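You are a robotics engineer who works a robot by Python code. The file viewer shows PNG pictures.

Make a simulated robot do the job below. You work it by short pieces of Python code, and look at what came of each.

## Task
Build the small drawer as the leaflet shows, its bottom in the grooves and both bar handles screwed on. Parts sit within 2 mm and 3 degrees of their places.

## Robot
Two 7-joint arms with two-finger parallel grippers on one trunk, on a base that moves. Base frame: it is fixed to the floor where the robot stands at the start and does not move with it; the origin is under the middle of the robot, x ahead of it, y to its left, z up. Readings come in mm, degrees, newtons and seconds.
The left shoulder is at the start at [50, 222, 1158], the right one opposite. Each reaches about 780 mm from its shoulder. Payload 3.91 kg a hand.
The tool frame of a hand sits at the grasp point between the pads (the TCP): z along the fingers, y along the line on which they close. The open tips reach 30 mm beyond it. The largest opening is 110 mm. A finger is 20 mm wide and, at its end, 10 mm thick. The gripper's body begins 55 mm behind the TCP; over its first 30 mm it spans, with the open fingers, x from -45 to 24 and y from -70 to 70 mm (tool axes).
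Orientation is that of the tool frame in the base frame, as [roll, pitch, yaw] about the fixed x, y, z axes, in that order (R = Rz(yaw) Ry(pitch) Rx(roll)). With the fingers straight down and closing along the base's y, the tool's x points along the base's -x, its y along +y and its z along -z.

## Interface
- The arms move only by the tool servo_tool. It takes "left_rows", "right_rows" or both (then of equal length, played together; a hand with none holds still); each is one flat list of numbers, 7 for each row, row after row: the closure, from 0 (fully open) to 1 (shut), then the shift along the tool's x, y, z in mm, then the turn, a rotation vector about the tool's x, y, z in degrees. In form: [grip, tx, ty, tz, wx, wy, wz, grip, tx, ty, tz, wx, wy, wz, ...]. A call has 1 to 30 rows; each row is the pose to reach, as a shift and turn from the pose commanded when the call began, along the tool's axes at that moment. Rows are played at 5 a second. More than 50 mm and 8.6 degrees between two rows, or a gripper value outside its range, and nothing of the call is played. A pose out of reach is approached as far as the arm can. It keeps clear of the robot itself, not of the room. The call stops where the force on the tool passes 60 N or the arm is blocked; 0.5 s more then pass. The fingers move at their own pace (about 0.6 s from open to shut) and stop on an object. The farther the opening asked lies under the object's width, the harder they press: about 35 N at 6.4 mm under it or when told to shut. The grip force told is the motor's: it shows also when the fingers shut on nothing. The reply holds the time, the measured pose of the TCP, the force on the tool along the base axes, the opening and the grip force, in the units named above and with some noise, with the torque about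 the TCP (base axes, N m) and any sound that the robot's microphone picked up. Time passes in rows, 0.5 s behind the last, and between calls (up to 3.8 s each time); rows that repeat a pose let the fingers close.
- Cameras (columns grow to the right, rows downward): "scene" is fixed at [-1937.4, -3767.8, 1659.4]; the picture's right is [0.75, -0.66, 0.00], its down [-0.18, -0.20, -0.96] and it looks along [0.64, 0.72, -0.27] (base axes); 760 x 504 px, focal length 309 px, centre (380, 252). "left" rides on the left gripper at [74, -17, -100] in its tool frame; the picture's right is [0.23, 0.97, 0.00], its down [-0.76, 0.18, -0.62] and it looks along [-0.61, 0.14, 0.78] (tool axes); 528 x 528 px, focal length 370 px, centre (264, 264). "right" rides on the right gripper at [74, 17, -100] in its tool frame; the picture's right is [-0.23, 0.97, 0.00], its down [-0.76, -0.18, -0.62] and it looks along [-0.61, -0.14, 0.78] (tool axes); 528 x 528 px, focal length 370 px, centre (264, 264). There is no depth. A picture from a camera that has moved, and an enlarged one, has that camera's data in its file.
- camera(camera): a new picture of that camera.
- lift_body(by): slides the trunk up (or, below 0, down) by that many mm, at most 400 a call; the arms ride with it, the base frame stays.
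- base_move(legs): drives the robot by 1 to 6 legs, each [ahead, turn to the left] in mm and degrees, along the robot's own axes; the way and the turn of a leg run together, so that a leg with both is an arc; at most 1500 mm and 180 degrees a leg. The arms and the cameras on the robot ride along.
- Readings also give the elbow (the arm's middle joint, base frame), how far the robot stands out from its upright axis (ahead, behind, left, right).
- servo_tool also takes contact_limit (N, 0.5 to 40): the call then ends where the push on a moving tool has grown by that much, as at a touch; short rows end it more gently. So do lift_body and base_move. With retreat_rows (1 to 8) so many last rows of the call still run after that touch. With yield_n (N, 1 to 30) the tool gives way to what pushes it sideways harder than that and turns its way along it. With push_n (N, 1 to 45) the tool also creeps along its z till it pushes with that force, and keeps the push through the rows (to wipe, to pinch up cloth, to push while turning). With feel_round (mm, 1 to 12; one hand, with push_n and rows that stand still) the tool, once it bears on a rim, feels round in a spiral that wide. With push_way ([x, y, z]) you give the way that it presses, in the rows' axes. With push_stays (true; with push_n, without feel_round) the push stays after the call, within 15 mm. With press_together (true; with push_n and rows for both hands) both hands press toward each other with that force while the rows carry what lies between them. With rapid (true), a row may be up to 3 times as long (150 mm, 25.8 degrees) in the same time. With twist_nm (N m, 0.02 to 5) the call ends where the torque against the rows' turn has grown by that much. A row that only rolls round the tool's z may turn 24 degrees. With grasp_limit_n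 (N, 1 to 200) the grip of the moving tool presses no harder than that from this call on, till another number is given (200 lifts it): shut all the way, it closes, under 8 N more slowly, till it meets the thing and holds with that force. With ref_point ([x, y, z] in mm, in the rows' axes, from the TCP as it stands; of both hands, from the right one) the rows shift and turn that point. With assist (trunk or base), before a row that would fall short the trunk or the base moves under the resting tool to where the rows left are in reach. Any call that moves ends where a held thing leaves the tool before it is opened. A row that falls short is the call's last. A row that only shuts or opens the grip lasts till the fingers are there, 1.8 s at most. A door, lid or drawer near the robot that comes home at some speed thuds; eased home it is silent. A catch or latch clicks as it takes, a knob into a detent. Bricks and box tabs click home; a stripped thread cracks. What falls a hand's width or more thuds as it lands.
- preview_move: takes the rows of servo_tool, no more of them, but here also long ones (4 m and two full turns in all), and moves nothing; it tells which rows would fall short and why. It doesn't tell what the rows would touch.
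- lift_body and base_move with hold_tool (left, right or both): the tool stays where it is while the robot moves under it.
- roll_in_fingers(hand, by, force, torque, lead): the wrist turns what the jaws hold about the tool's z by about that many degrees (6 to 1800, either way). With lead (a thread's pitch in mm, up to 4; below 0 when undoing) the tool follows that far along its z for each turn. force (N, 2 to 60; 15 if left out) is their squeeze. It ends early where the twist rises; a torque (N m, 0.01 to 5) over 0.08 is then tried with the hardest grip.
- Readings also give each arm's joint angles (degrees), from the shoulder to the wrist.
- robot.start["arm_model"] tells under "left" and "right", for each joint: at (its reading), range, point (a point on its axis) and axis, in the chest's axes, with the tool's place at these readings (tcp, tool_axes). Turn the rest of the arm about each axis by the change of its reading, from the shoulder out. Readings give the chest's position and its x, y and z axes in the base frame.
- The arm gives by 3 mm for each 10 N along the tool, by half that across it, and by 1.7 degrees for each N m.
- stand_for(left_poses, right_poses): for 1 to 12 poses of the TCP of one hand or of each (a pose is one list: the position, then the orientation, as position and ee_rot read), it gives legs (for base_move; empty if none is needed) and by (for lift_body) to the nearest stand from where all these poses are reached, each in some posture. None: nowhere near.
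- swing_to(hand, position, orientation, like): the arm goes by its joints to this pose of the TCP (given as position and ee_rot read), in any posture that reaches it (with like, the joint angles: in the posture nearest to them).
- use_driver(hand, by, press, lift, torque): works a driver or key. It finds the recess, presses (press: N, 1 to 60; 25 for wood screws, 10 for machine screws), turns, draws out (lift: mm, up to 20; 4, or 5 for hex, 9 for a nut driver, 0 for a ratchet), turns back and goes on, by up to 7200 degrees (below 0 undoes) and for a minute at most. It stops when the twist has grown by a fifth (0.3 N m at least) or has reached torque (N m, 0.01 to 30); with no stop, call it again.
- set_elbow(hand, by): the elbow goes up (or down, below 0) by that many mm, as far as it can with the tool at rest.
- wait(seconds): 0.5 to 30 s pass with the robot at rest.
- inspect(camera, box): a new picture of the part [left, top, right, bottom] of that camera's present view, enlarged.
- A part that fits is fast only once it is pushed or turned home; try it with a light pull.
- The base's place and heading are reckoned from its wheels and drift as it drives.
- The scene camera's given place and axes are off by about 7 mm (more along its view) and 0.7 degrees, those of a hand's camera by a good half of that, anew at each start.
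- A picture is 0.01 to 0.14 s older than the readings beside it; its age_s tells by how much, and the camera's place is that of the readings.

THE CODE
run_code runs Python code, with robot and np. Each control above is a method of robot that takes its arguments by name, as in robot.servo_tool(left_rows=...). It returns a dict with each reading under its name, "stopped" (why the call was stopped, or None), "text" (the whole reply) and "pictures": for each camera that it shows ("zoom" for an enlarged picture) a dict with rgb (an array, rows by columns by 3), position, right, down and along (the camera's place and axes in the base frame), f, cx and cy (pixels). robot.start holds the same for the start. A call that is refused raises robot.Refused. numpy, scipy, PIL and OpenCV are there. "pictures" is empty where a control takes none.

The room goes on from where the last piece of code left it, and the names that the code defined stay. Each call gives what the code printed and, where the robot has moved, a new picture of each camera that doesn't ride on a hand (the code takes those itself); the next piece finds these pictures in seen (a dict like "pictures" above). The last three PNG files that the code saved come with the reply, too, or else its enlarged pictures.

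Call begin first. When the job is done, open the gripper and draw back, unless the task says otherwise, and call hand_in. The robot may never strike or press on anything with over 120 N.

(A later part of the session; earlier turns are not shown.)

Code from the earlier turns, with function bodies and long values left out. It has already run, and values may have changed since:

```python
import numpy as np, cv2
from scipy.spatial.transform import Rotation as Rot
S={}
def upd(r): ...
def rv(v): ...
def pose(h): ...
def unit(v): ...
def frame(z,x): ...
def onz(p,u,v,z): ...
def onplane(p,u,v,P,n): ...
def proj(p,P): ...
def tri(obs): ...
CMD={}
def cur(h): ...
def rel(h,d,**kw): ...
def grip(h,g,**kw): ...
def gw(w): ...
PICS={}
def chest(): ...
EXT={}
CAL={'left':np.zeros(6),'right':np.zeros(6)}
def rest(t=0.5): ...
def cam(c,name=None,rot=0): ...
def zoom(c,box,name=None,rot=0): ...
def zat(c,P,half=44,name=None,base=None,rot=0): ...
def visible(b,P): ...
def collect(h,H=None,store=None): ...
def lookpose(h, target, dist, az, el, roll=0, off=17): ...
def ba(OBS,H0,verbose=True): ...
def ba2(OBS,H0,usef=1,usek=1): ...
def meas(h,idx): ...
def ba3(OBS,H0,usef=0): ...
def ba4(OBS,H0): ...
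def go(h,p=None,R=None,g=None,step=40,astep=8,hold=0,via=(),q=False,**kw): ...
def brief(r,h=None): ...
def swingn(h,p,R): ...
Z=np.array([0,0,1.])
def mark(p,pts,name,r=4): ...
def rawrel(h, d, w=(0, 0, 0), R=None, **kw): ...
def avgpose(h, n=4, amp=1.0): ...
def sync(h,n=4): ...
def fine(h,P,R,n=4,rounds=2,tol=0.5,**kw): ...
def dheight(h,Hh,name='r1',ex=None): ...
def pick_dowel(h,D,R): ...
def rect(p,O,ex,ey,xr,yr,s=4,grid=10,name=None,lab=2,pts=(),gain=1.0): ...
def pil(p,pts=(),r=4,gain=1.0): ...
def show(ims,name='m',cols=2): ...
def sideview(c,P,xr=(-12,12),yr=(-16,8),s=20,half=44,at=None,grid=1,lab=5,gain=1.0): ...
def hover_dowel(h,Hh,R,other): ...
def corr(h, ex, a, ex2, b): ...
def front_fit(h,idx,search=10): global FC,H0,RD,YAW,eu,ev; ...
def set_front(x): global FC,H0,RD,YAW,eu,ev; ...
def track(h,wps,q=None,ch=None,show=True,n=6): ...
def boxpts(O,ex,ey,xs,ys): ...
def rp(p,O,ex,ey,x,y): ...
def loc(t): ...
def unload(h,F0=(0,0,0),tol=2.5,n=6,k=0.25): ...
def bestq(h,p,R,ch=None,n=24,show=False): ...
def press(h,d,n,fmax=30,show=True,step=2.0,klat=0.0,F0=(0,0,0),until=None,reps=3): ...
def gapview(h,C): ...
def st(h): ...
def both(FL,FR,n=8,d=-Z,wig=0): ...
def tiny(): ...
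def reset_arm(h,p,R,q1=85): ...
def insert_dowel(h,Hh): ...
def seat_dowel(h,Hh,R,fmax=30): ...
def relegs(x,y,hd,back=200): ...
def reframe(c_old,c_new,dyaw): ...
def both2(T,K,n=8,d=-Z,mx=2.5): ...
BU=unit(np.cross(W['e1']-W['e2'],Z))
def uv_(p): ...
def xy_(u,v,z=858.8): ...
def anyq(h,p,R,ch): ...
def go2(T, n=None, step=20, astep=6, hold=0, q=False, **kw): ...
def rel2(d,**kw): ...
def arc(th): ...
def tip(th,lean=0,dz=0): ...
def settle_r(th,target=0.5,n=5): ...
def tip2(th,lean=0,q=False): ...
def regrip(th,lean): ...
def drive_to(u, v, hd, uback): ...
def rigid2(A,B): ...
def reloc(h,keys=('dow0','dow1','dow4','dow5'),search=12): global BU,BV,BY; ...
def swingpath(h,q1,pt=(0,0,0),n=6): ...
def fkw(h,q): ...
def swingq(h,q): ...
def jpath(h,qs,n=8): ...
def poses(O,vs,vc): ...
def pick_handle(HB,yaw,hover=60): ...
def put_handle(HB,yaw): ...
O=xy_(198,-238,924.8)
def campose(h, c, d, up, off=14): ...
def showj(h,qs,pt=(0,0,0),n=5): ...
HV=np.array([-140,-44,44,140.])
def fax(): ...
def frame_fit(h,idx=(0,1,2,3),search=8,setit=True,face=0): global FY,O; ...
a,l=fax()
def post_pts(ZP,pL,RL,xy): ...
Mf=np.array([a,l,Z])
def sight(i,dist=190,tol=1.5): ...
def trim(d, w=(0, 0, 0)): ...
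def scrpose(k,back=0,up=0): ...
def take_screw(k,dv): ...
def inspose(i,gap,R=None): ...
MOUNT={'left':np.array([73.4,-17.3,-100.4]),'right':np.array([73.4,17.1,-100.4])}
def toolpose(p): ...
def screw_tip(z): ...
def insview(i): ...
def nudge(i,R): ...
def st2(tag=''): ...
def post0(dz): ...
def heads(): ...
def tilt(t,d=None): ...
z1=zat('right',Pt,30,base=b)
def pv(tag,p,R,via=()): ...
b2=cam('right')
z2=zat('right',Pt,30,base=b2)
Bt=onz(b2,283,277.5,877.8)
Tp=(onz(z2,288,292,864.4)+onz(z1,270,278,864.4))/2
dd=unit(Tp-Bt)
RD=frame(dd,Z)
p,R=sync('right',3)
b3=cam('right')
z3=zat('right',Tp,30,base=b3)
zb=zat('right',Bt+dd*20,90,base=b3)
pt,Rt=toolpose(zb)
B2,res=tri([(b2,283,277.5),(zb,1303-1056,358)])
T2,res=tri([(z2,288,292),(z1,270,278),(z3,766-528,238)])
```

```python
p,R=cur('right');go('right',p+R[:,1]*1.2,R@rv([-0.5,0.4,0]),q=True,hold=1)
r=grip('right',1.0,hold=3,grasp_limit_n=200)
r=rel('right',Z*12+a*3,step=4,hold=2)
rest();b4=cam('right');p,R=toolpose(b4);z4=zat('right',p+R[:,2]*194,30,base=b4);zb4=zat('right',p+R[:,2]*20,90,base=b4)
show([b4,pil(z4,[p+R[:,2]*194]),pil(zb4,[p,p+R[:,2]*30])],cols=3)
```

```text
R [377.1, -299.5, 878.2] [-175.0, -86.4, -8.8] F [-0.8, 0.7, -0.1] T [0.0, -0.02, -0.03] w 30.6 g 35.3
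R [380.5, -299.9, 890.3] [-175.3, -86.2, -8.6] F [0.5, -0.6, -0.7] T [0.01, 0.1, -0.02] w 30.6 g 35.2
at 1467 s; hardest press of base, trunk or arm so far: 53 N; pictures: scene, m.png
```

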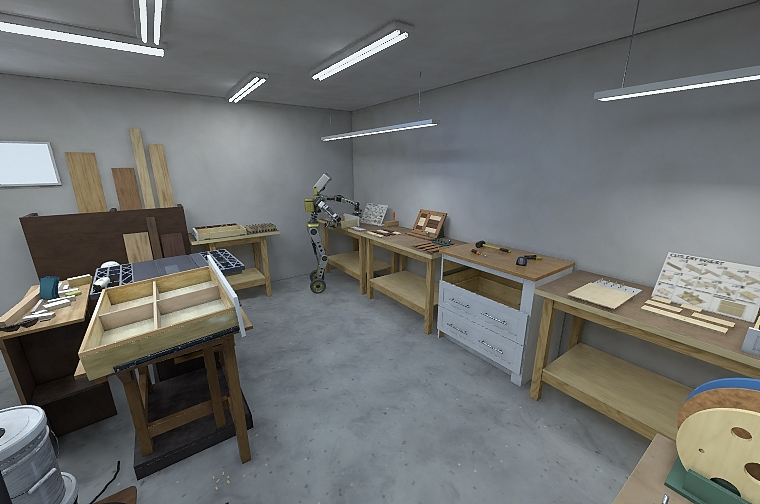

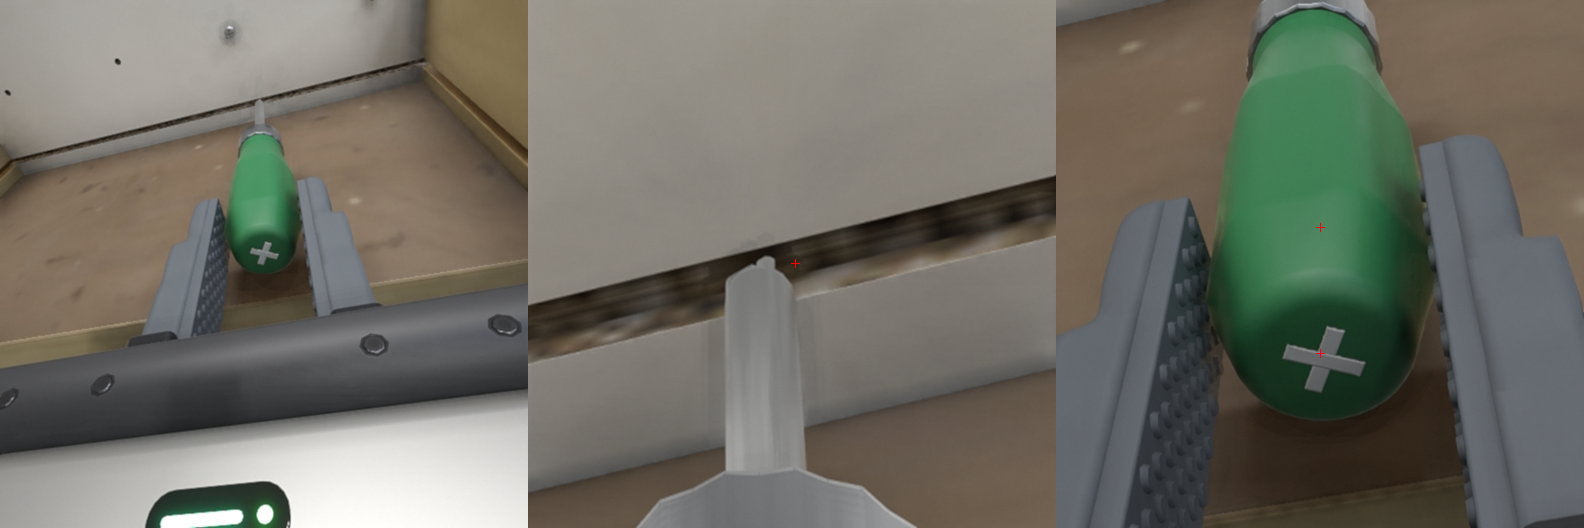

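```python
def tipof(z,u,v,L=194):
    p,R=toolpose(z);X=onplane(z,u,v,p+R[:,2]*L,R[:,2]);return R.T@(X-p)
DT=tipof(z4,236,263);print(DT)
def drvR(lean=0,roll=0): return frame(rv(-Z*lean)@a,Z)@rv([0,0,roll])
def drvpose(i,gap,R): return O+l*HV[i]-a*gap-R@DT
R=drvR(1.2)
wps=[(cur('right')[0]-a*4+Z*15-l*30,cur('right')[1]),(drvpose(0,26,R)-Z*10+l*15,R),(drvpose(0,24,R),R)]
pv('path',*wps[-1],via=wps[:-1])
go('right',*wps[-1],via=wps[:-1],step=10,contact_limit=4)
rest();b=cam('right');H=O+l*HV[0];z=zat('right',H-a*9,30,base=b)
show([b,pil(z,[H,H-a*9.4]),rect(z,H-a*9.4,-l,-Z,(-10,10),(-10,10),24,1,lab=2)],cols=3)
print(S['right_joint angles'],S["right joints allow a turn about the tool's z of"])
```

```text
[  0.65  -2.62 194.  ]
path : every row is in reach
R [358.1, -371.3, 925.3] [-147.9, -89.5, -39.9] F [-0.8, 0.3, 0.8] T [0.0, 0.08, -0.02] w 30.6 g 34.6
[48.7, 32.9, -123.2, 120.3, -62.0, -91.1, -70.2] [250.0, -110.0]
at 1471 s; hardest press of base, trunk or arm so far: 53 N; pictures: scene, m.png
```

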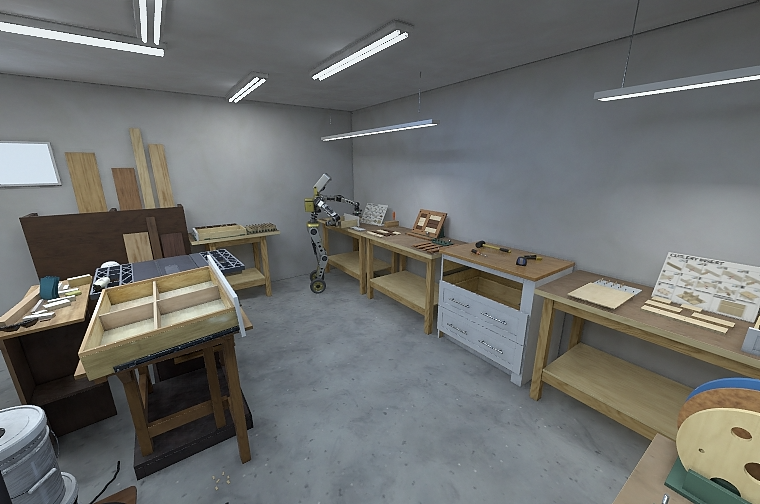

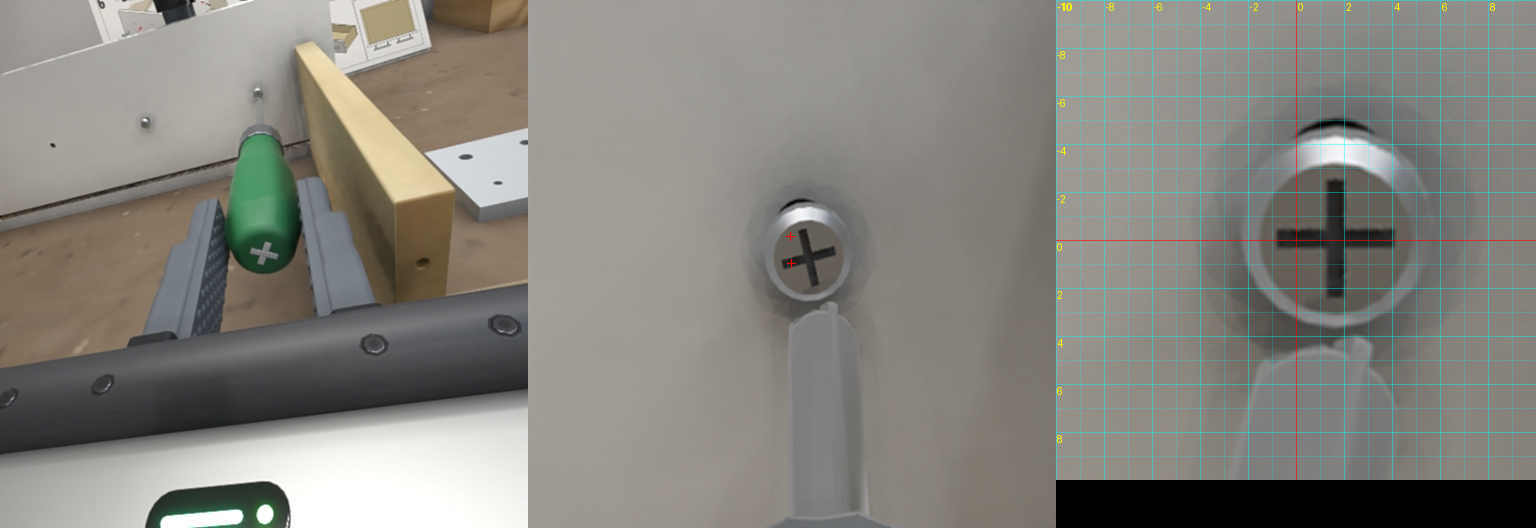

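```python
Hc=O+l*HV[0]-a*9.4
def aimerr(z,Hc,head_xy,rim_xy):
    # head_xy, rim_xy: read off the rect picture (right, down) in the head's plane
    p,R=toolpose(z);Hd=Hc-l*head_xy[0]-Z*head_xy[1];Rm_=Hc-l*rim_xy[0]-Z*rim_xy[1]
    X=onplane(z,*proj(z,Rm_),p+R[:,2]*187,R[:,2]);t=R.T@(X-p)-3*unit([74,17,0]);t[2]=194
    e=Mf@(p+R@t-Hd);print('tip in tool',t.round(2),'tip - head (a,l,z)',e.round(2));return t,e
t,e=aimerr(z,Hc,(1.65,-0.1),(1.2,4.4))
```

```text
tip in tool [  0.27  -2.44 194.  ] tip - head (a,l,z) [-15.36  -0.04  -1.82]
at 1471 s; hardest press of base, trunk or arm so far: 53 N; pictures: none, as the robot has not moved
```

```python
DT=t.copy()
rel('right',Z*1.7+a*9.5,step=4,contact_limit=3)
def aimview(i,d=9.4):
    rest();H=O+l*HV[i]-a*d;z=zat('right',H,30)
    return z,H,rect(z,H,-l,-Z,(-10,10),(-10,10),24,1,lab=2)
z,Hc,im=aimview(0);p,R=toolpose(z);print('model tip - nominal head',Mf@(p+R@DT-Hc))
show([pil(z),im])
```

```text
R [367.2, -373.1, 924.8] [-153.5, -89.6, -34.4] F [0.8, 0.2, -0.8] T [0.0, 0.08, 0.0] w 30.6 g 34.5
model tip - nominal head [-5.37 -2.19 -2.63]
at 1473 s; hardest press of base, trunk or arm so far: 53 N; pictures: scene, m.png
```

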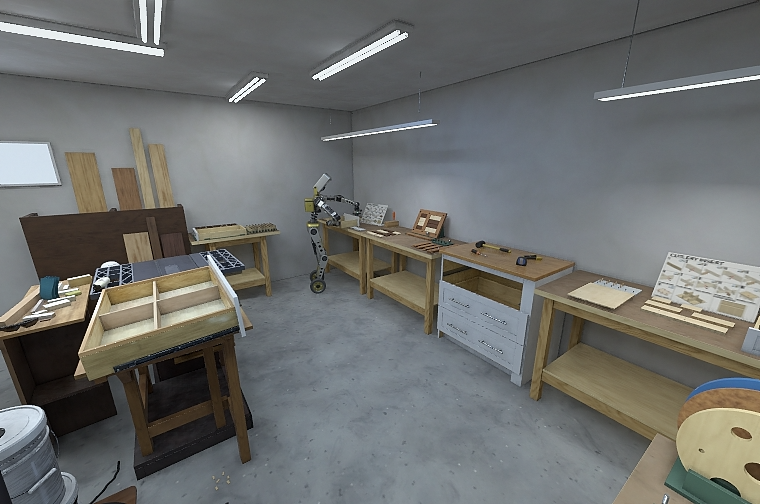

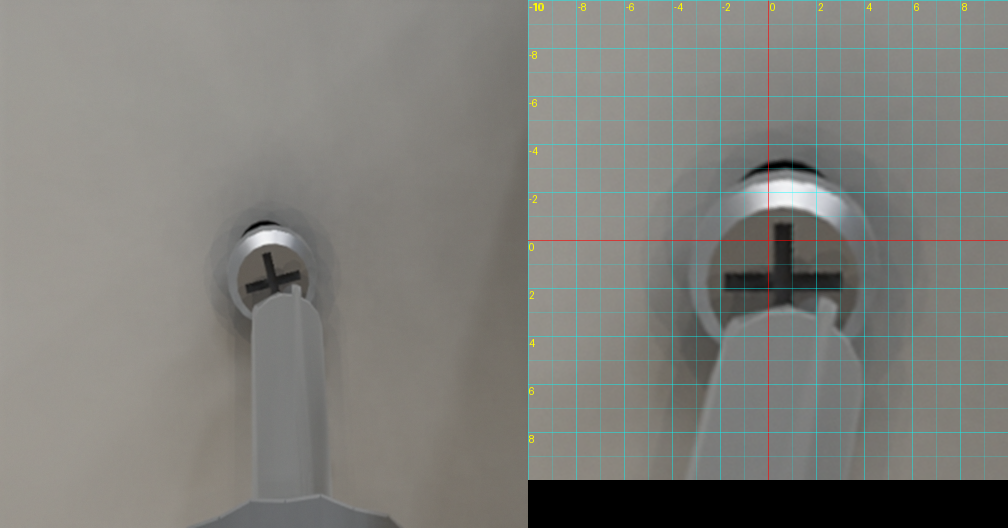

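```python
t,e=aimerr(z,Hc,(0.65,1.7),(0.75,2.7))
rel('right',-e[1]*l-e[2]*Z,q=True,hold=1)
z,Hc,im=aimview(0);print(S['left_force'],S['left_torque'],S['left_position'])
show([pil(z),im])
```

```text
tip in tool [  0.35  -3.79 194.  ] tip - head (a,l,z) [-5.33 -0.19 -0.84]
[0.5, -0.8, -1.5] [-0.01, -0.04, 0.06] [628.8, -353.0, 948.6]
at 1474 s; hardest press of base, trunk or arm so far: 53 N; pictures: scene, m.png
```

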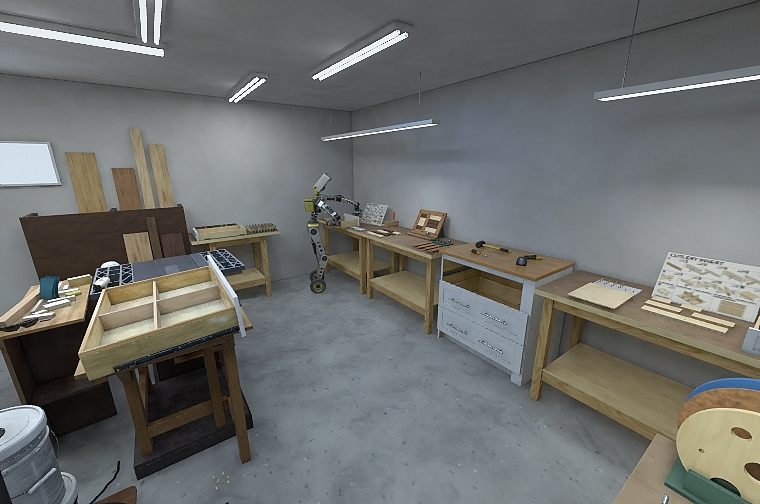

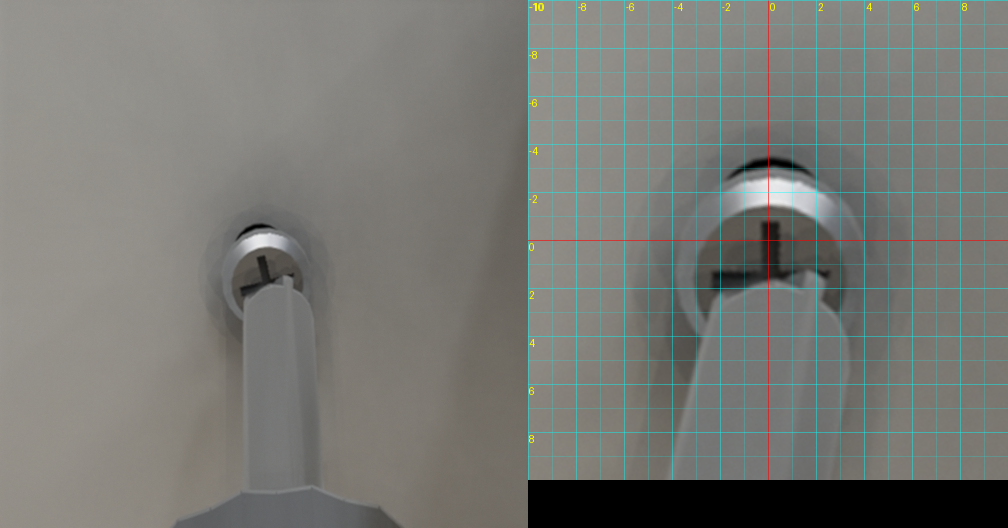

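```python
r=upd(robot.use_driver(hand='right',by=720,press=6,lift=0));CMD.pop('right',None);print(r['text'])
rest();b=cam('right');H=O+l*HV[0];z=zat('right',H-a*6,36,base=b);zl=zat('left',H+a*19,60)
show([b,z,pil(zl,gain=1.3)],cols=3)
```

```text
t: 1530.3
left_position: [631.2, -351.6, 950.3]
left_ee_rot: [178.7, 0.2, -95.5]
left_force: [6.1, -1.4, -1.1]
left_torque: [-0.03, -0.16, 0.33]
left_gripper_width: 11.2
left_grasp_force: 35.2
left_joint angles: [89.0, 10.9, -107.0, 53.5, -79.3, 76.4, -26.6]
left_elbow: [518.7, -98.6, 1206.5]
right_position: [379.1, -371.5, 924.8]
right_ee_rot: [89.2, -43.5, 81.9]
right_force: [-6.6, 1.6, -0.8]
right_torque: [0.02, 0.06, 0.03]
right_gripper_width: 30.5
right_grasp_force: 35.4
right_joint angles: [2.1, 34.2, -67.5, 117.5, -79.4, -51.2, -131.1]
right_elbow: [-25.6, -534.1, 962.1]
trunk travel left (down, up): [-460.0, 22.0]
robot x, y, heading: [90.4, -165.5, -27.6]
stands out: [635.0, 293.0, 331.0, 441.0]
chest position: [90.1, -170.1, 1217.7]
chest axes: [[0.8866, -0.4625, -0.0002], [0.4625, 0.8866, 0.0], [0.0002, -0.0001, 1.0]]
hardest press of base, trunk or arm so far: 53 N
stops so far: 3, the hardest at 62 N
turned: 718.0
at 1531 s; hardest press of base, trunk or arm so far: 53 N; pictures: scene, m.png
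```

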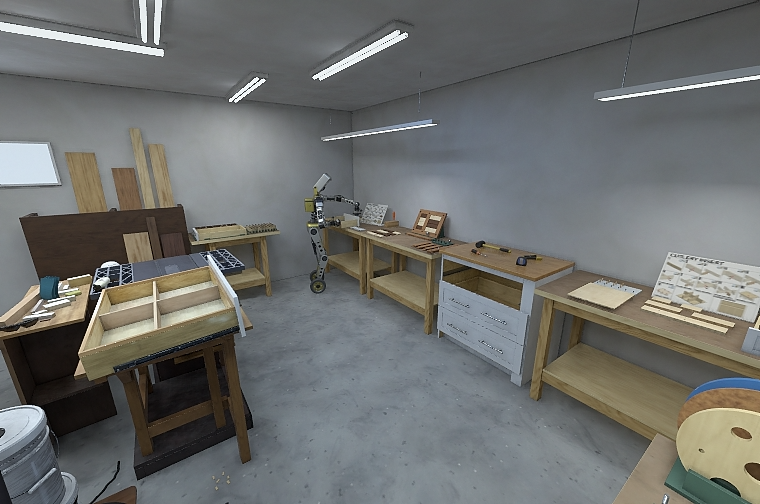

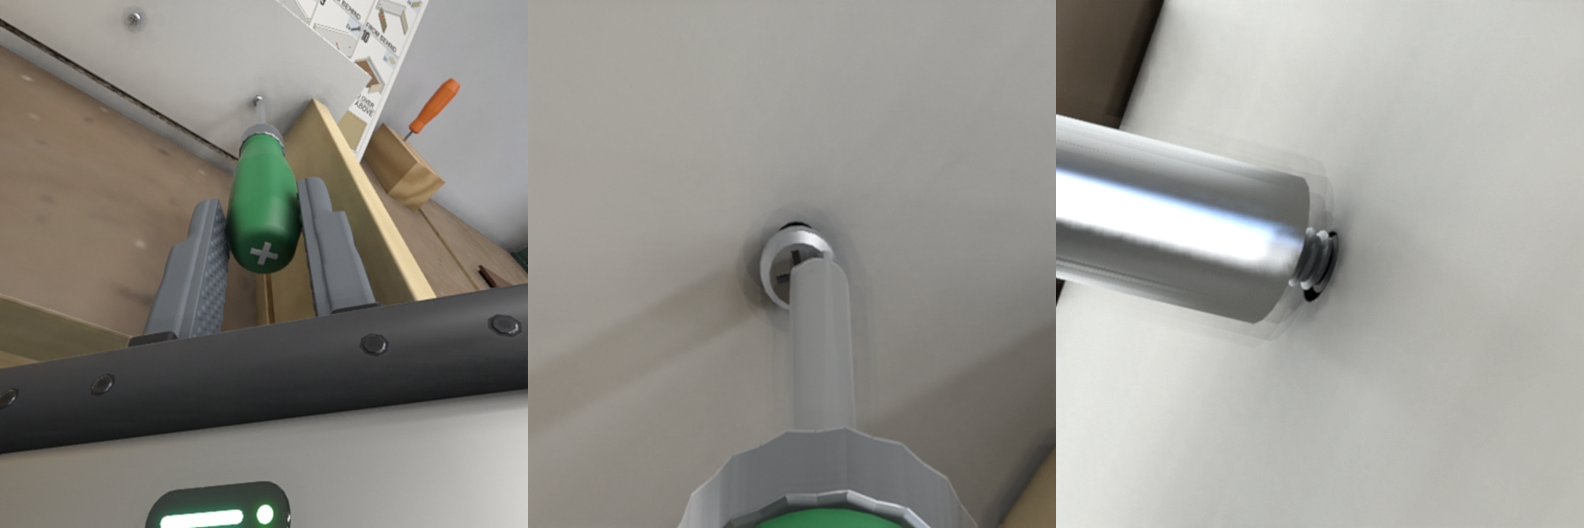

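```python
p,R=pose('right');print('tool z in frame',Mf@R[:,2],'tip',Mf@(p+R@DT-H))
rel('right',-R[:,2]*14,step=3,hold=2)
rest();b=cam('right');z=zat('right',H-a*6,30,base=b);zl=zat('left',H+a*19,60)
print(S['left_force'],S['left_torque'])
show([z,rect(z,H-a*8,-l,-Z,(-10,10),(-10,10),24,1,lab=2),pil(zl,gain=1.3)],cols=3)
```

```text
tool z in frame [ 1.   -0.04  0.01] tip [-3.01 -1.78 -0.32]
R [365.8, -370.7, 925.2] [89.0, -43.5, 82.0] F [-0.1, 1.0, 0.0] T [0.03, 0.07, -0.01] w 30.5 g 34.8
[0.4, 0.2, -1.5] [0.0, 0.02, -0.01]
at 1533 s; hardest press of base, trunk or arm so far: 53 N; pictures: scene, m.png
```

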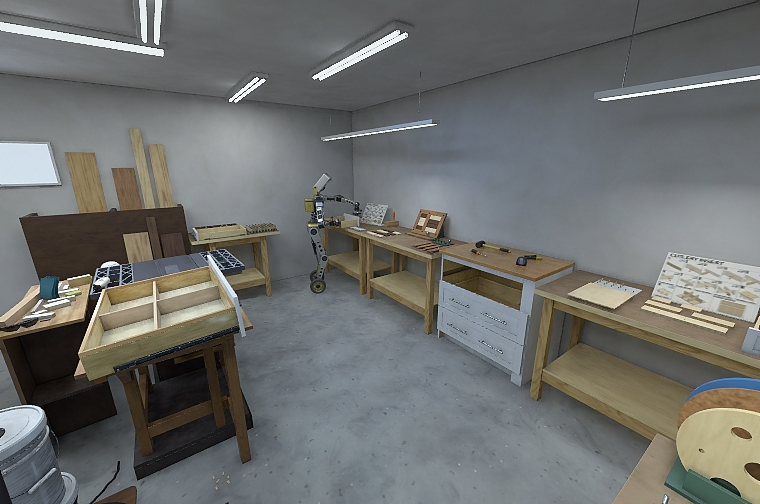

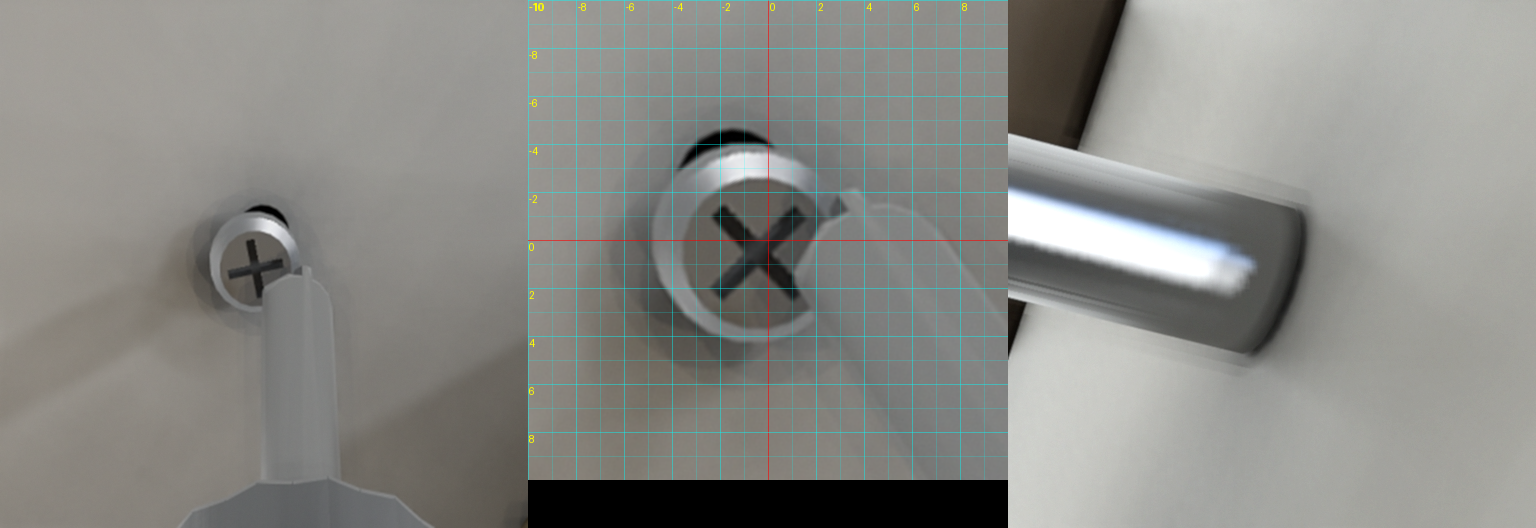

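```python
R=drvR(0)
P=drvpose(0,20,R)+l*35+Z*95
pv('look',P,R,via=[(cur('right')[0]+l*20,cur('right')[1])])
go('right',P,R,via=[(cur('right')[0]+l*20,cur('right')[1])],q=True,step=20,astep=6)
B=heads();show(B+[cam('right')],cols=3);print(S['right_joint angles'])
```

```text
look : every row is in reach
[7.2, 33.3, -71.8, 136.4, -62.9, -59.2, -108.2]
at 1536 s; hardest press of base, trunk or arm so far: 53 N; pictures: scene, m.png
```

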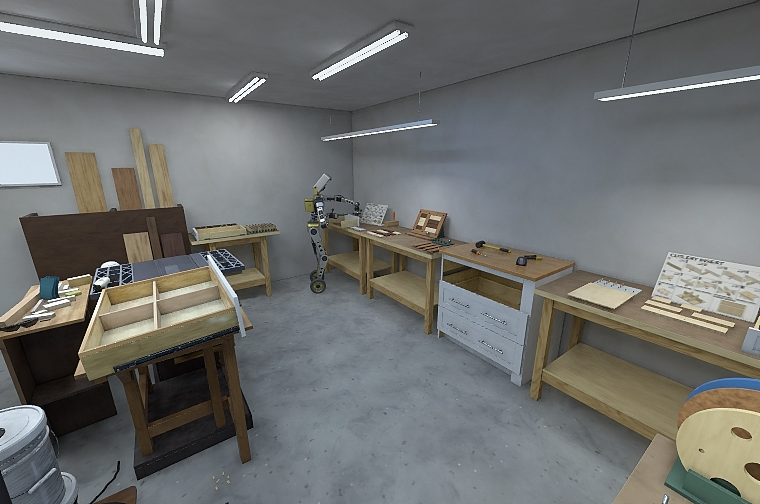

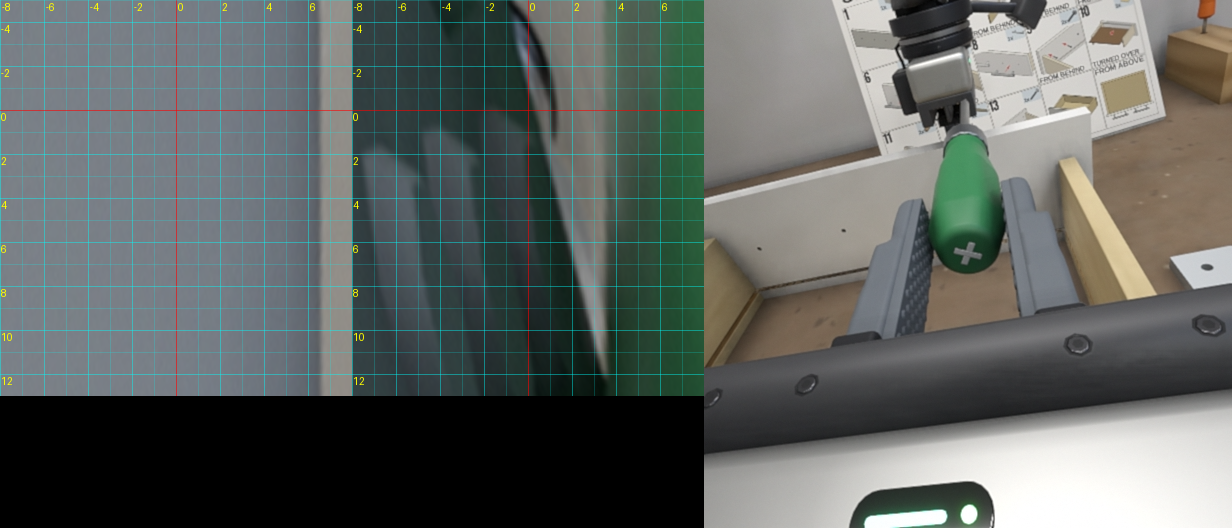

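```python
R=tilt(32);P=O+l*(-97)-a*32+Z*5-R@DT
pv('look',P,R,via=[(cur('right')[0]-a*5,tilt(15))])
go('right',P,R,via=[(cur('right')[0]-a*5,tilt(15))],q=True,step=20,astep=5)
B=heads();show(B+[cam('right')],cols=3);print(S['right_joint angles'])
```

```text
look : right hand would fall short: row 2 (row 2: joint 4 at its end (1 is at the shoulder); short by 22.0 mm and 14.0 degrees; another posture of the arm reaches the last pose; with assist the robot looks for a place from which the rows are in reach)
R [372.1, -338.7, 1022.7] [-179.9, -69.8, -6.8] F [0.0, 0.3, -0.3] T [0.0, 0.06, 0.01] w 30.5 g 34.9
   >> right hand out of reach, approached as far as the arm can: row 5 (row 5: joint 4 at its end (1 is at the shoulder); short by 4.0 mm and 3.0 degrees)
Traceback (most recent call last):
  File "code176", line 3, in <module>
    go('right',P,R,via=[(cur('right')[0]-a*5,tilt(15))],q=True,step=20,astep=5)
    ~~^^^^^^^^^^^^^^^^^^^^^^^^^^^^^^^^^^^^^^^^^^^^^^^^^^^^^^^^^^^^^^^^^^^^^^^^^
RuntimeError: short
at 1538 s; hardest press of base, trunk or arm so far: 53 N; pictures: scene
```

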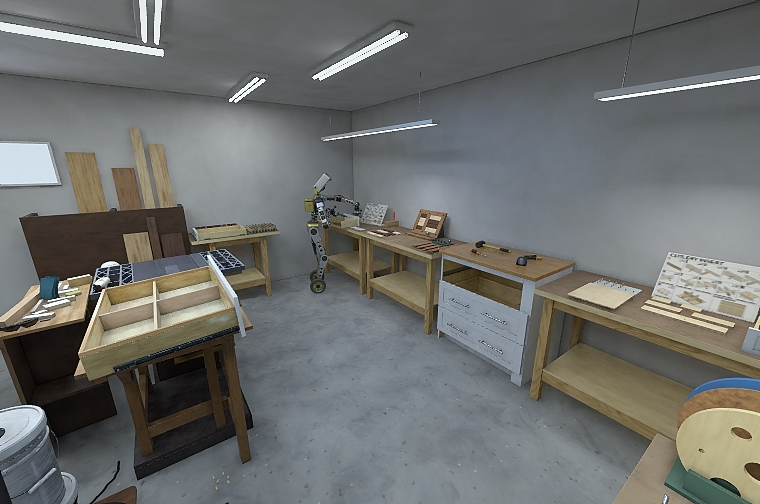

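```python
B=heads();show(B+[cam('right')],cols=3);print(S['right_joint angles'])
```

```text
[12.9, 25.6, -67.4, 143.7, -31.8, -78.5, -130.4]
at 1538 s; hardest press of base, trunk or arm so far: 53 N; pictures: scene, m.png
```

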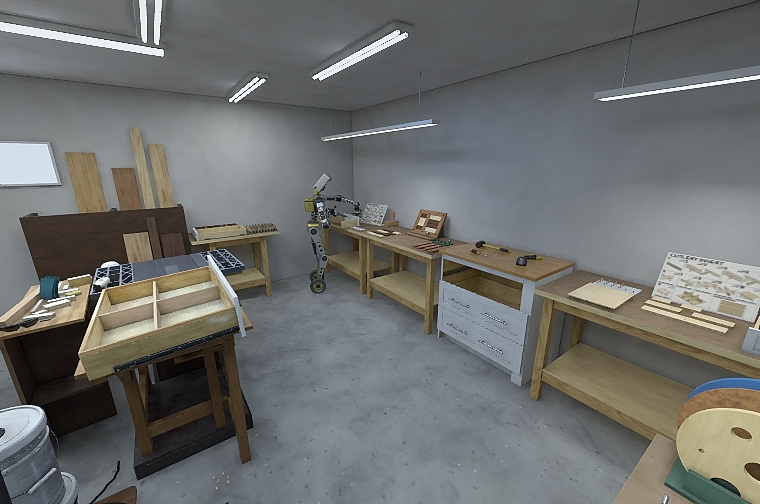

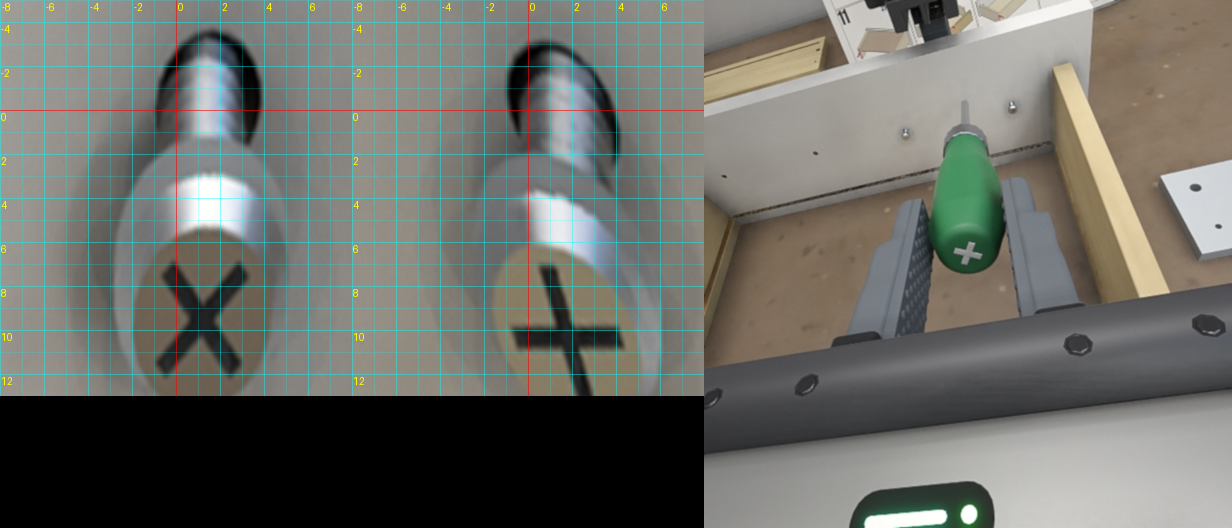

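```python
for nm,p_ in (('b2',b2),('b3',b3),('b4',b4),('z4',z4),('b',b),('z',z),('now',cam('right'))):
    R=p_['tcp']['right'][1];Rc=p_['raw'][1]
    print(nm,np.degrees(Rot.from_matrix(R.T@Rc).as_rotvec()).round(2),(R.T@(p_['raw'][0]-p_['tcp']['right'][0])).round(1))
print(EXT,CAL)
rest();bn=cam('right');zn=zoom('right',[216,70,304,158]);zn2=zoom('right',[200,170,330,300]);show([zn,zn2])
```

```text
b2 [-27.48 -34.66  98.66] [  75.    17.8 -102. ]
b3 [-27.5  -34.4   98.94] [  73.2   15.3 -100.9]
b4 [-27.44 -34.75  98.7 ] [  72.7   15.2 -100.3]
z4 [-27.44 -34.75  98.7 ] [  72.7   15.2 -100.3]
b [-27.37 -34.55  98.67] [ 74.5  16.8 -99. ]
z [-27.37 -34.55  98.67] [ 74.5  16.8 -99. ]
now [-27.32 -34.52  98.75] [  72.9   18.6 -101. ]
{} {'left': array([ 3.49, -1.84,  2.19, -0.17, -0.08, -0.24]), 'right': array([ 0.58,  0.84, -4.65,  0.21, -0.04,  0.28])}
at 1539 s; hardest press of base, trunk or arm so far: 53 N; pictures: scene, m.png
```

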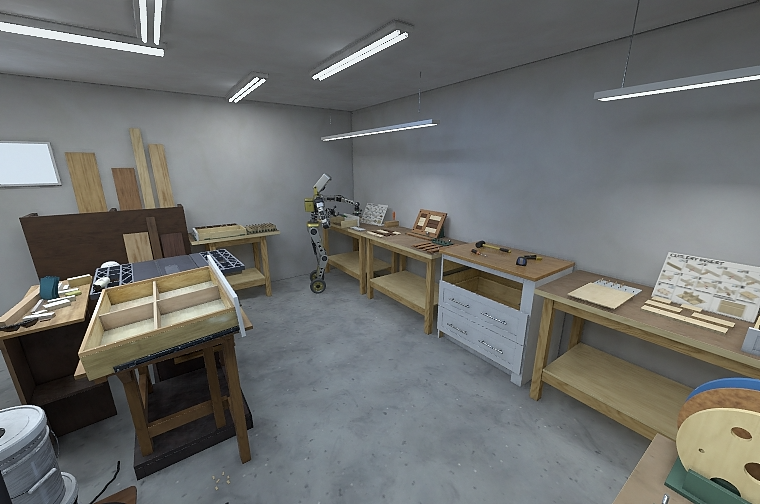

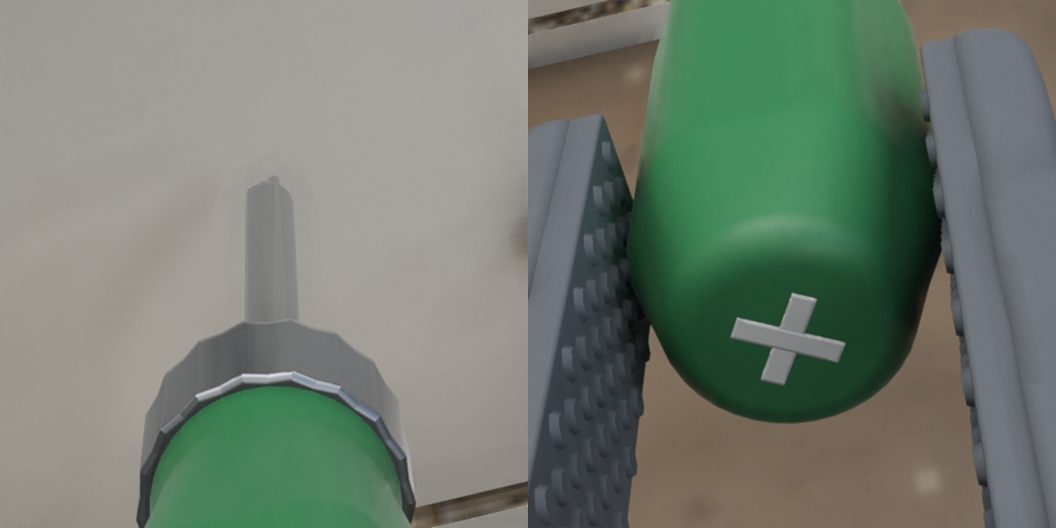

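```python
RM={}
for h in ('left','right'):
    L_=[Rot.from_matrix(p_['tcp'][h][1].T@p_['raw'][1]) for p_ in list(PICS.values())+[b2,b3,b4,b,bn,zl] if p_.get('h')==h and 'tcp' in p_]
    m=Rot.concatenate(L_).mean();RM[h]=m.as_matrix();print(h,len(L_),np.degrees(m.as_rotvec()).round(2))
def toolpose(p):
    h=p['h'];U,_,Vt=np.linalg.svd(p['raw'][1]);R=U@Vt@RM[h].T;return p['raw'][0]-R@MOUNT[h],R
def rimtip(z,u,v,L=194):
    p,R=toolpose(z);X=onplane(z,u,v,p+R[:,2]*(L-7),R[:,2]);t=R.T@(X-p)-3*unit([74,17,0]);t[2]=L;return t
print(rimtip(z4,232,266),rimtip(zn,269,180))
DT=rimtip(zn,269,180)
R=drvR(0.5)
wps=[(drvpose(0,30,R)+l*25+Z*30,R),(drvpose(0,24,R)+l*5,R),(drvpose(0,16,R),R)]
pv('p',*wps[-1],via=wps[:-1])
go('right',*wps[1],via=wps[:1],step=15,astep=5,q=True);go('right',*wps[2],step=4,contact_limit=3)
z,Hc,im=aimview(0);p,R=toolpose(z);print('model tip - nominal head',Mf@(p+R@DT-Hc),S['right_joint angles'])
show([pil(z),im])
```

```text
left 6 [-32.46 -25.82  73.75]
right 15 [-27.4  -34.51  98.77]
[  0.17  -2.46 194.  ] [  0.07  -1.36 194.  ]
p : every row is in reach
R [365.8, -373.7, 928.1] [172.2, -89.6, 1.0] F [0.0, -0.1, -1.4] T [-0.01, 0.06, 0.02] w 30.5 g 35.0
model tip - nominal head [-7.46  0.31  0.3 ] [18.2, 40.5, -86.9, 120.6, -73.3, -63.8, -80.8]
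at 1543 s; hardest press of base, trunk or arm so far: 53 N; pictures: scene, m.png
```

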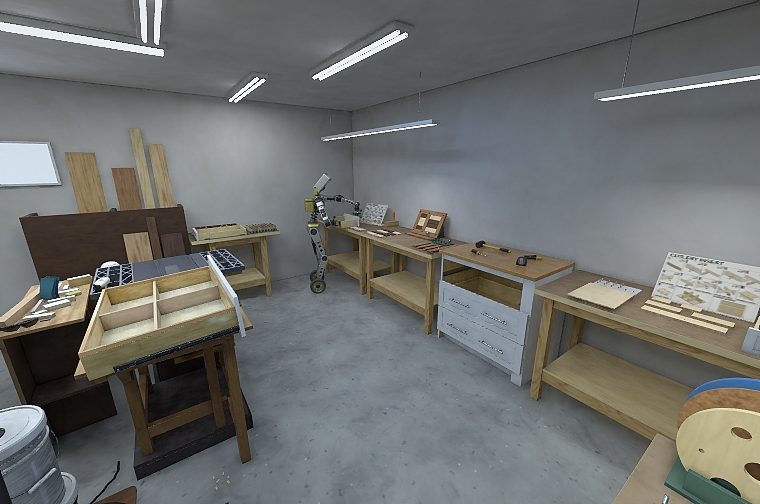

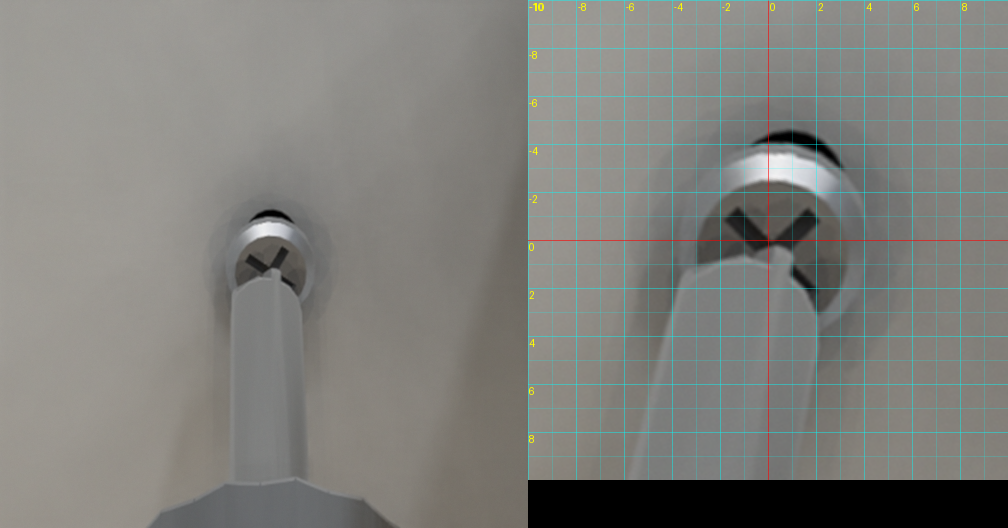

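```python
rel('right',-0.85*Z-0.46*l+a*3,q=True,hold=1)
r=rest(0.8);F0=np.array(r['right_mean force']);FL0=np.array(r['left_mean force'])
log=press('right',a,10,fmax=4.0,step=1.0,F0=F0)
z,Hc,im=aimview(0,7);p,R=toolpose(z);print('model tip - hole',Mf@(p+R@DT-O-l*HV[0]),S['left_force'])
zl=zat('left',H+a*19,60)
show([pil(z),im,pil(zl,gain=1.3)],cols=3)
```

```text
0 [ 369.  -375.   928.2] adv -0.2 F [-0.78  0.77 -0.62] T [0.02, 0.11, 0.0] w 30.5 
   1 [ 370.1 -373.9  927. ] adv 0.8 F [0.12 0.77 0.68] T [-0.01, 0.05, 0.02] w 30.5 
   2 [ 369.8 -374.4  925.5] adv 0.5 F [0.62 0.47 0.18] T [0.02, 0.05, 0.0] w 30.5 
   3 [ 373.  -374.1  926.5] adv 3.7 F [-0.38 -0.33  0.58] T [0.02, 0.06, 0.0] w 30.5 
   4 [ 372.6 -375.3  927.5] adv 3.4 F [0.42 0.47 0.38] T [0.01, 0.09, -0.02] w 30.5 
   5 [ 374.3 -373.9  926.4] adv 5.0 F [ 0.22 -0.03  0.18] T [-0.03, 0.12, -0.01] w 30.5 
   6 [ 375.2 -373.5  926.6] adv 5.8 F [0.32 0.37 0.68] T [0.0, 0.11, -0.01] w 30.5 
   7 [ 377.2 -372.8  925.5] adv 7.7 F [ 0.32  0.17 -0.12] T [0.0, 0.12, 0.0] w 30.5 
   8 [ 377.4 -372.8  925.5] adv 7.9 F [-0.08  0.17 -0.22] T [0.02, 0.08, -0.04] w 30.5 
   9 [ 378.5 -374.1  924.3] adv 9.2 F [-1.18 -0.43 -0.02] T [0.04, 0.03, -0.09] w 30.5 
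model tip - hole [-2.81  1.04 -1.46] [1.4, -1.1, -1.3]
at 1552 s; hardest press of base, trunk or arm so far: 53 N; pictures: scene, m.png
```

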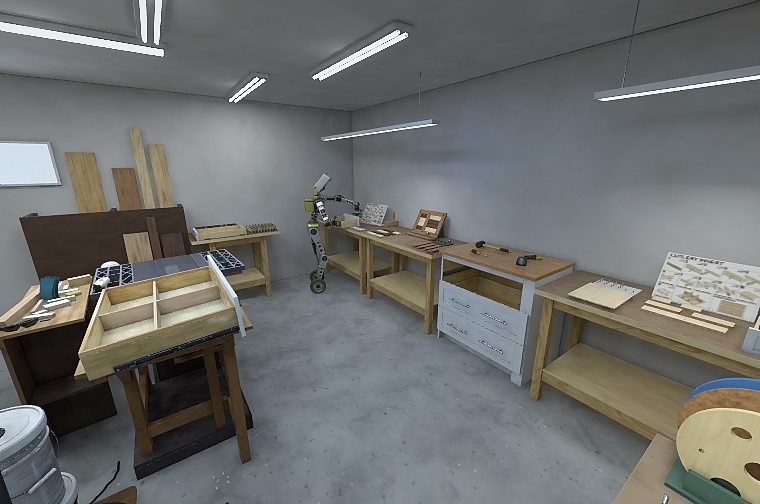

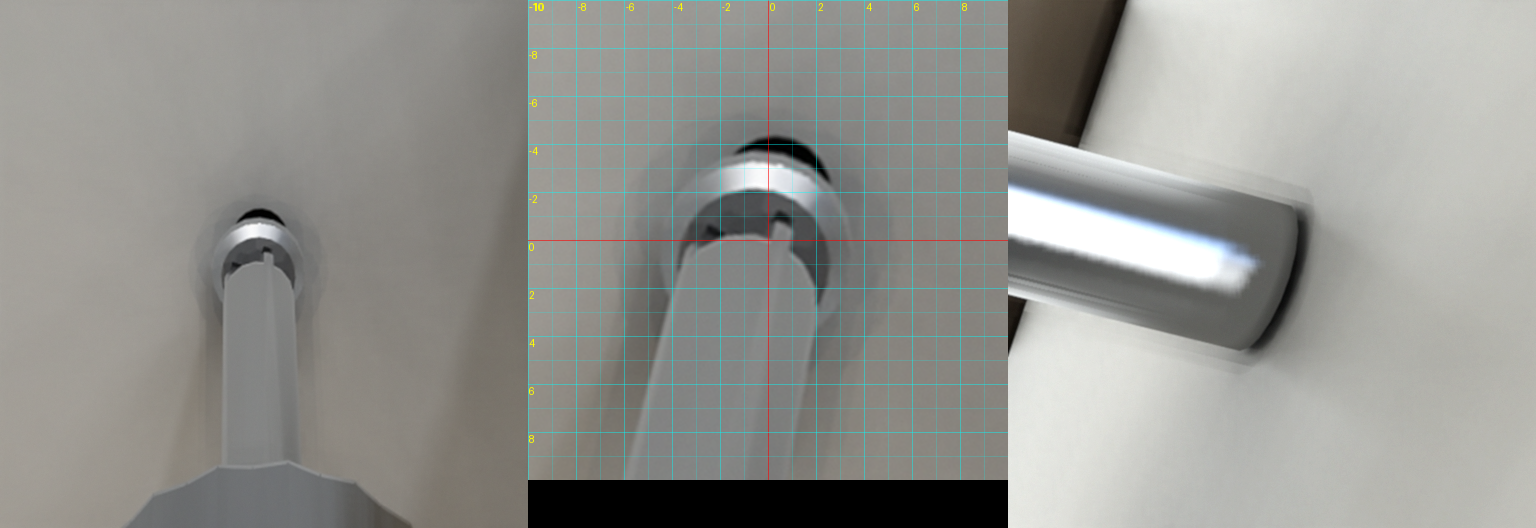

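```python
def roll(deg,push=5,st=8,hold=1,**kw):
    n=int(np.ceil(abs(deg)/st));rows=[]
    for k in list(range(1,n+1))+[n]*hold: rows+=[1.0,0,0,0,0,0,float(deg*k/n)]
    if st<=8.5: kw['ref_point']=[float(x) for x in DT]
    if push: kw['push_n']=push
    r=upd(robot.servo_tool(right_rows=rows,**kw));CMD.pop('right',None);p,R=pose('right')
    ex=[t for t in r['text'].split('\n') if not any(t.startswith(k_) for k_ in ('t:','left_','right_','trunk travel','robot x','stands out','chest ','stops so far','hardest press','left joints allow','right joints allow'))]
    print('roll %4.0f q7 %4.0f'%(deg,r['right_joint angles'][6]),'tcp a %.1f'%(a@(p-O)),'F',(Mf@r['right_force']).round(1),'T',(Mf@r['right_torque']).round(2),'L',(Mf@r['left_force']).round(1),(Mf@r['left_torque']).round(2),ex or '')
    return r
def hv(i,d=7):
    H=O+l*HV[i]-a*d;z=zat('right',H,30);return rect(z,H,-l,-Z,(-8,8),(-8,8),24,1,lab=2)
ims=[]
roll(0.01,hold=6);ims.append(hv(0))
roll(40);ims.append(hv(0))
roll(-40);ims.append(hv(0))
roll(40);ims.append(hv(0))
show(ims,cols=4)
```

```text
roll    0 q7  -80 tcp a -195.9 F [-4.   0.  -1.2] T [-0.02  0.05 -0.05] L [ 4.9  0.5 -0.7] [ 0.04 -0.13  0.22] 
roll   40 q7  -41 tcp a -196.1 F [-4.5 -0.1 -1.1] T [ 0.01  0.03 -0.01] L [ 4.9  0.7 -1.4] [ 0.06 -0.1   0.26] 
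roll  -40 q7  -81 tcp a -195.6 F [-5.1 -0.9 -0.3] T [ 0.02  0.03 -0.04] L [ 4.6  0.2 -1. ] [ 0.02 -0.15  0.23] 
roll   40 q7  -42 tcp a -195.3 F [-6.1  0.8 -0.2] T [ 0.02 -0.05 -0.01] L [ 5.6 -0.1 -1.6] [ 0.01 -0.16  0.26]
at 1558 s; hardest press of base, trunk or arm so far: 53 N; pictures: scene, m.png
```

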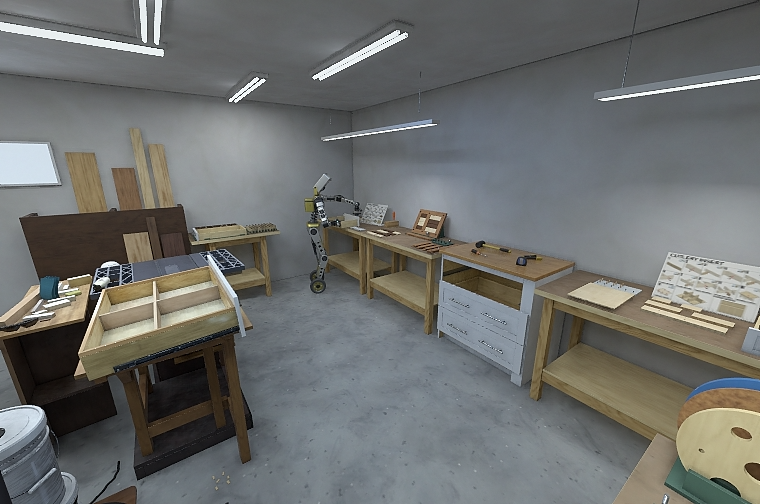

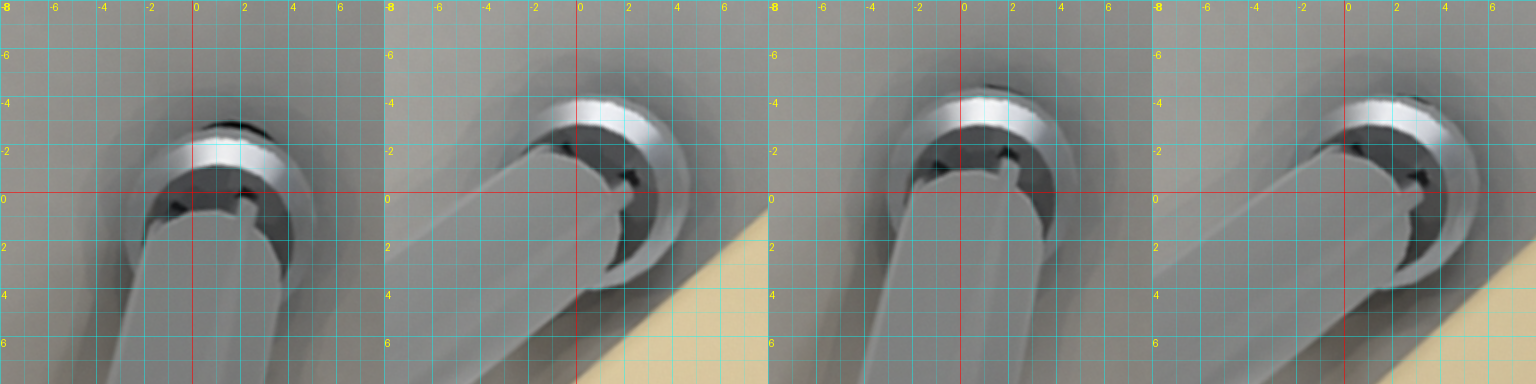

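```python
p,R=pose('right');print(Mf@(p+R@DT-O-l*HV[0]))
roll(185,push=5.5);print(S['right_joint angles'])
p,R=pose('right');print(Mf@(p+R@DT-O-l*HV[0]),Mf@R[:,2])
rel('right',-a*10,step=3,hold=1,q=True);print(S['right_force'],S['left_force'])
p,R=cur('right');tipw=p+R@DT
R0=drvR(0.5)
wps=[(tipw-drvR(0.5,k)@DT,drvR(0.5,k)) for k in (180,90,0,-45)]
pv('back',*wps[-1],via=wps[:-1])
```

```text
[-1.33 -0.56  0.05]
roll  185 q7  138 tcp a -194.2 F [-5.4 -1.2 -0.2] T [-0.03 -0.   -0.12] L [ 5.   0.3 -2.1] [ 0.04 -0.15  0.2 ] 
[-5.6, 31.3, -57.6, 118.3, -80.3, -41.6, 137.5]
[-0.24  0.02 -0.2 ] [ 1.   -0.01 -0.  ]
[0.7, -0.1, -0.6] [-0.4, 0.0, -2.1]
back : right hand would fall short: row 3, 4 (row 3: joint 7 at its end (1 is at the shoulder); short by 1.0 mm and 101.0 degrees; another posture of the arm reaches the last pose; with assist the robot looks for a place from which the rows are in reach)
at 1565 s; hardest press of base, trunk or arm so far: 53 N; pictures: scene
```

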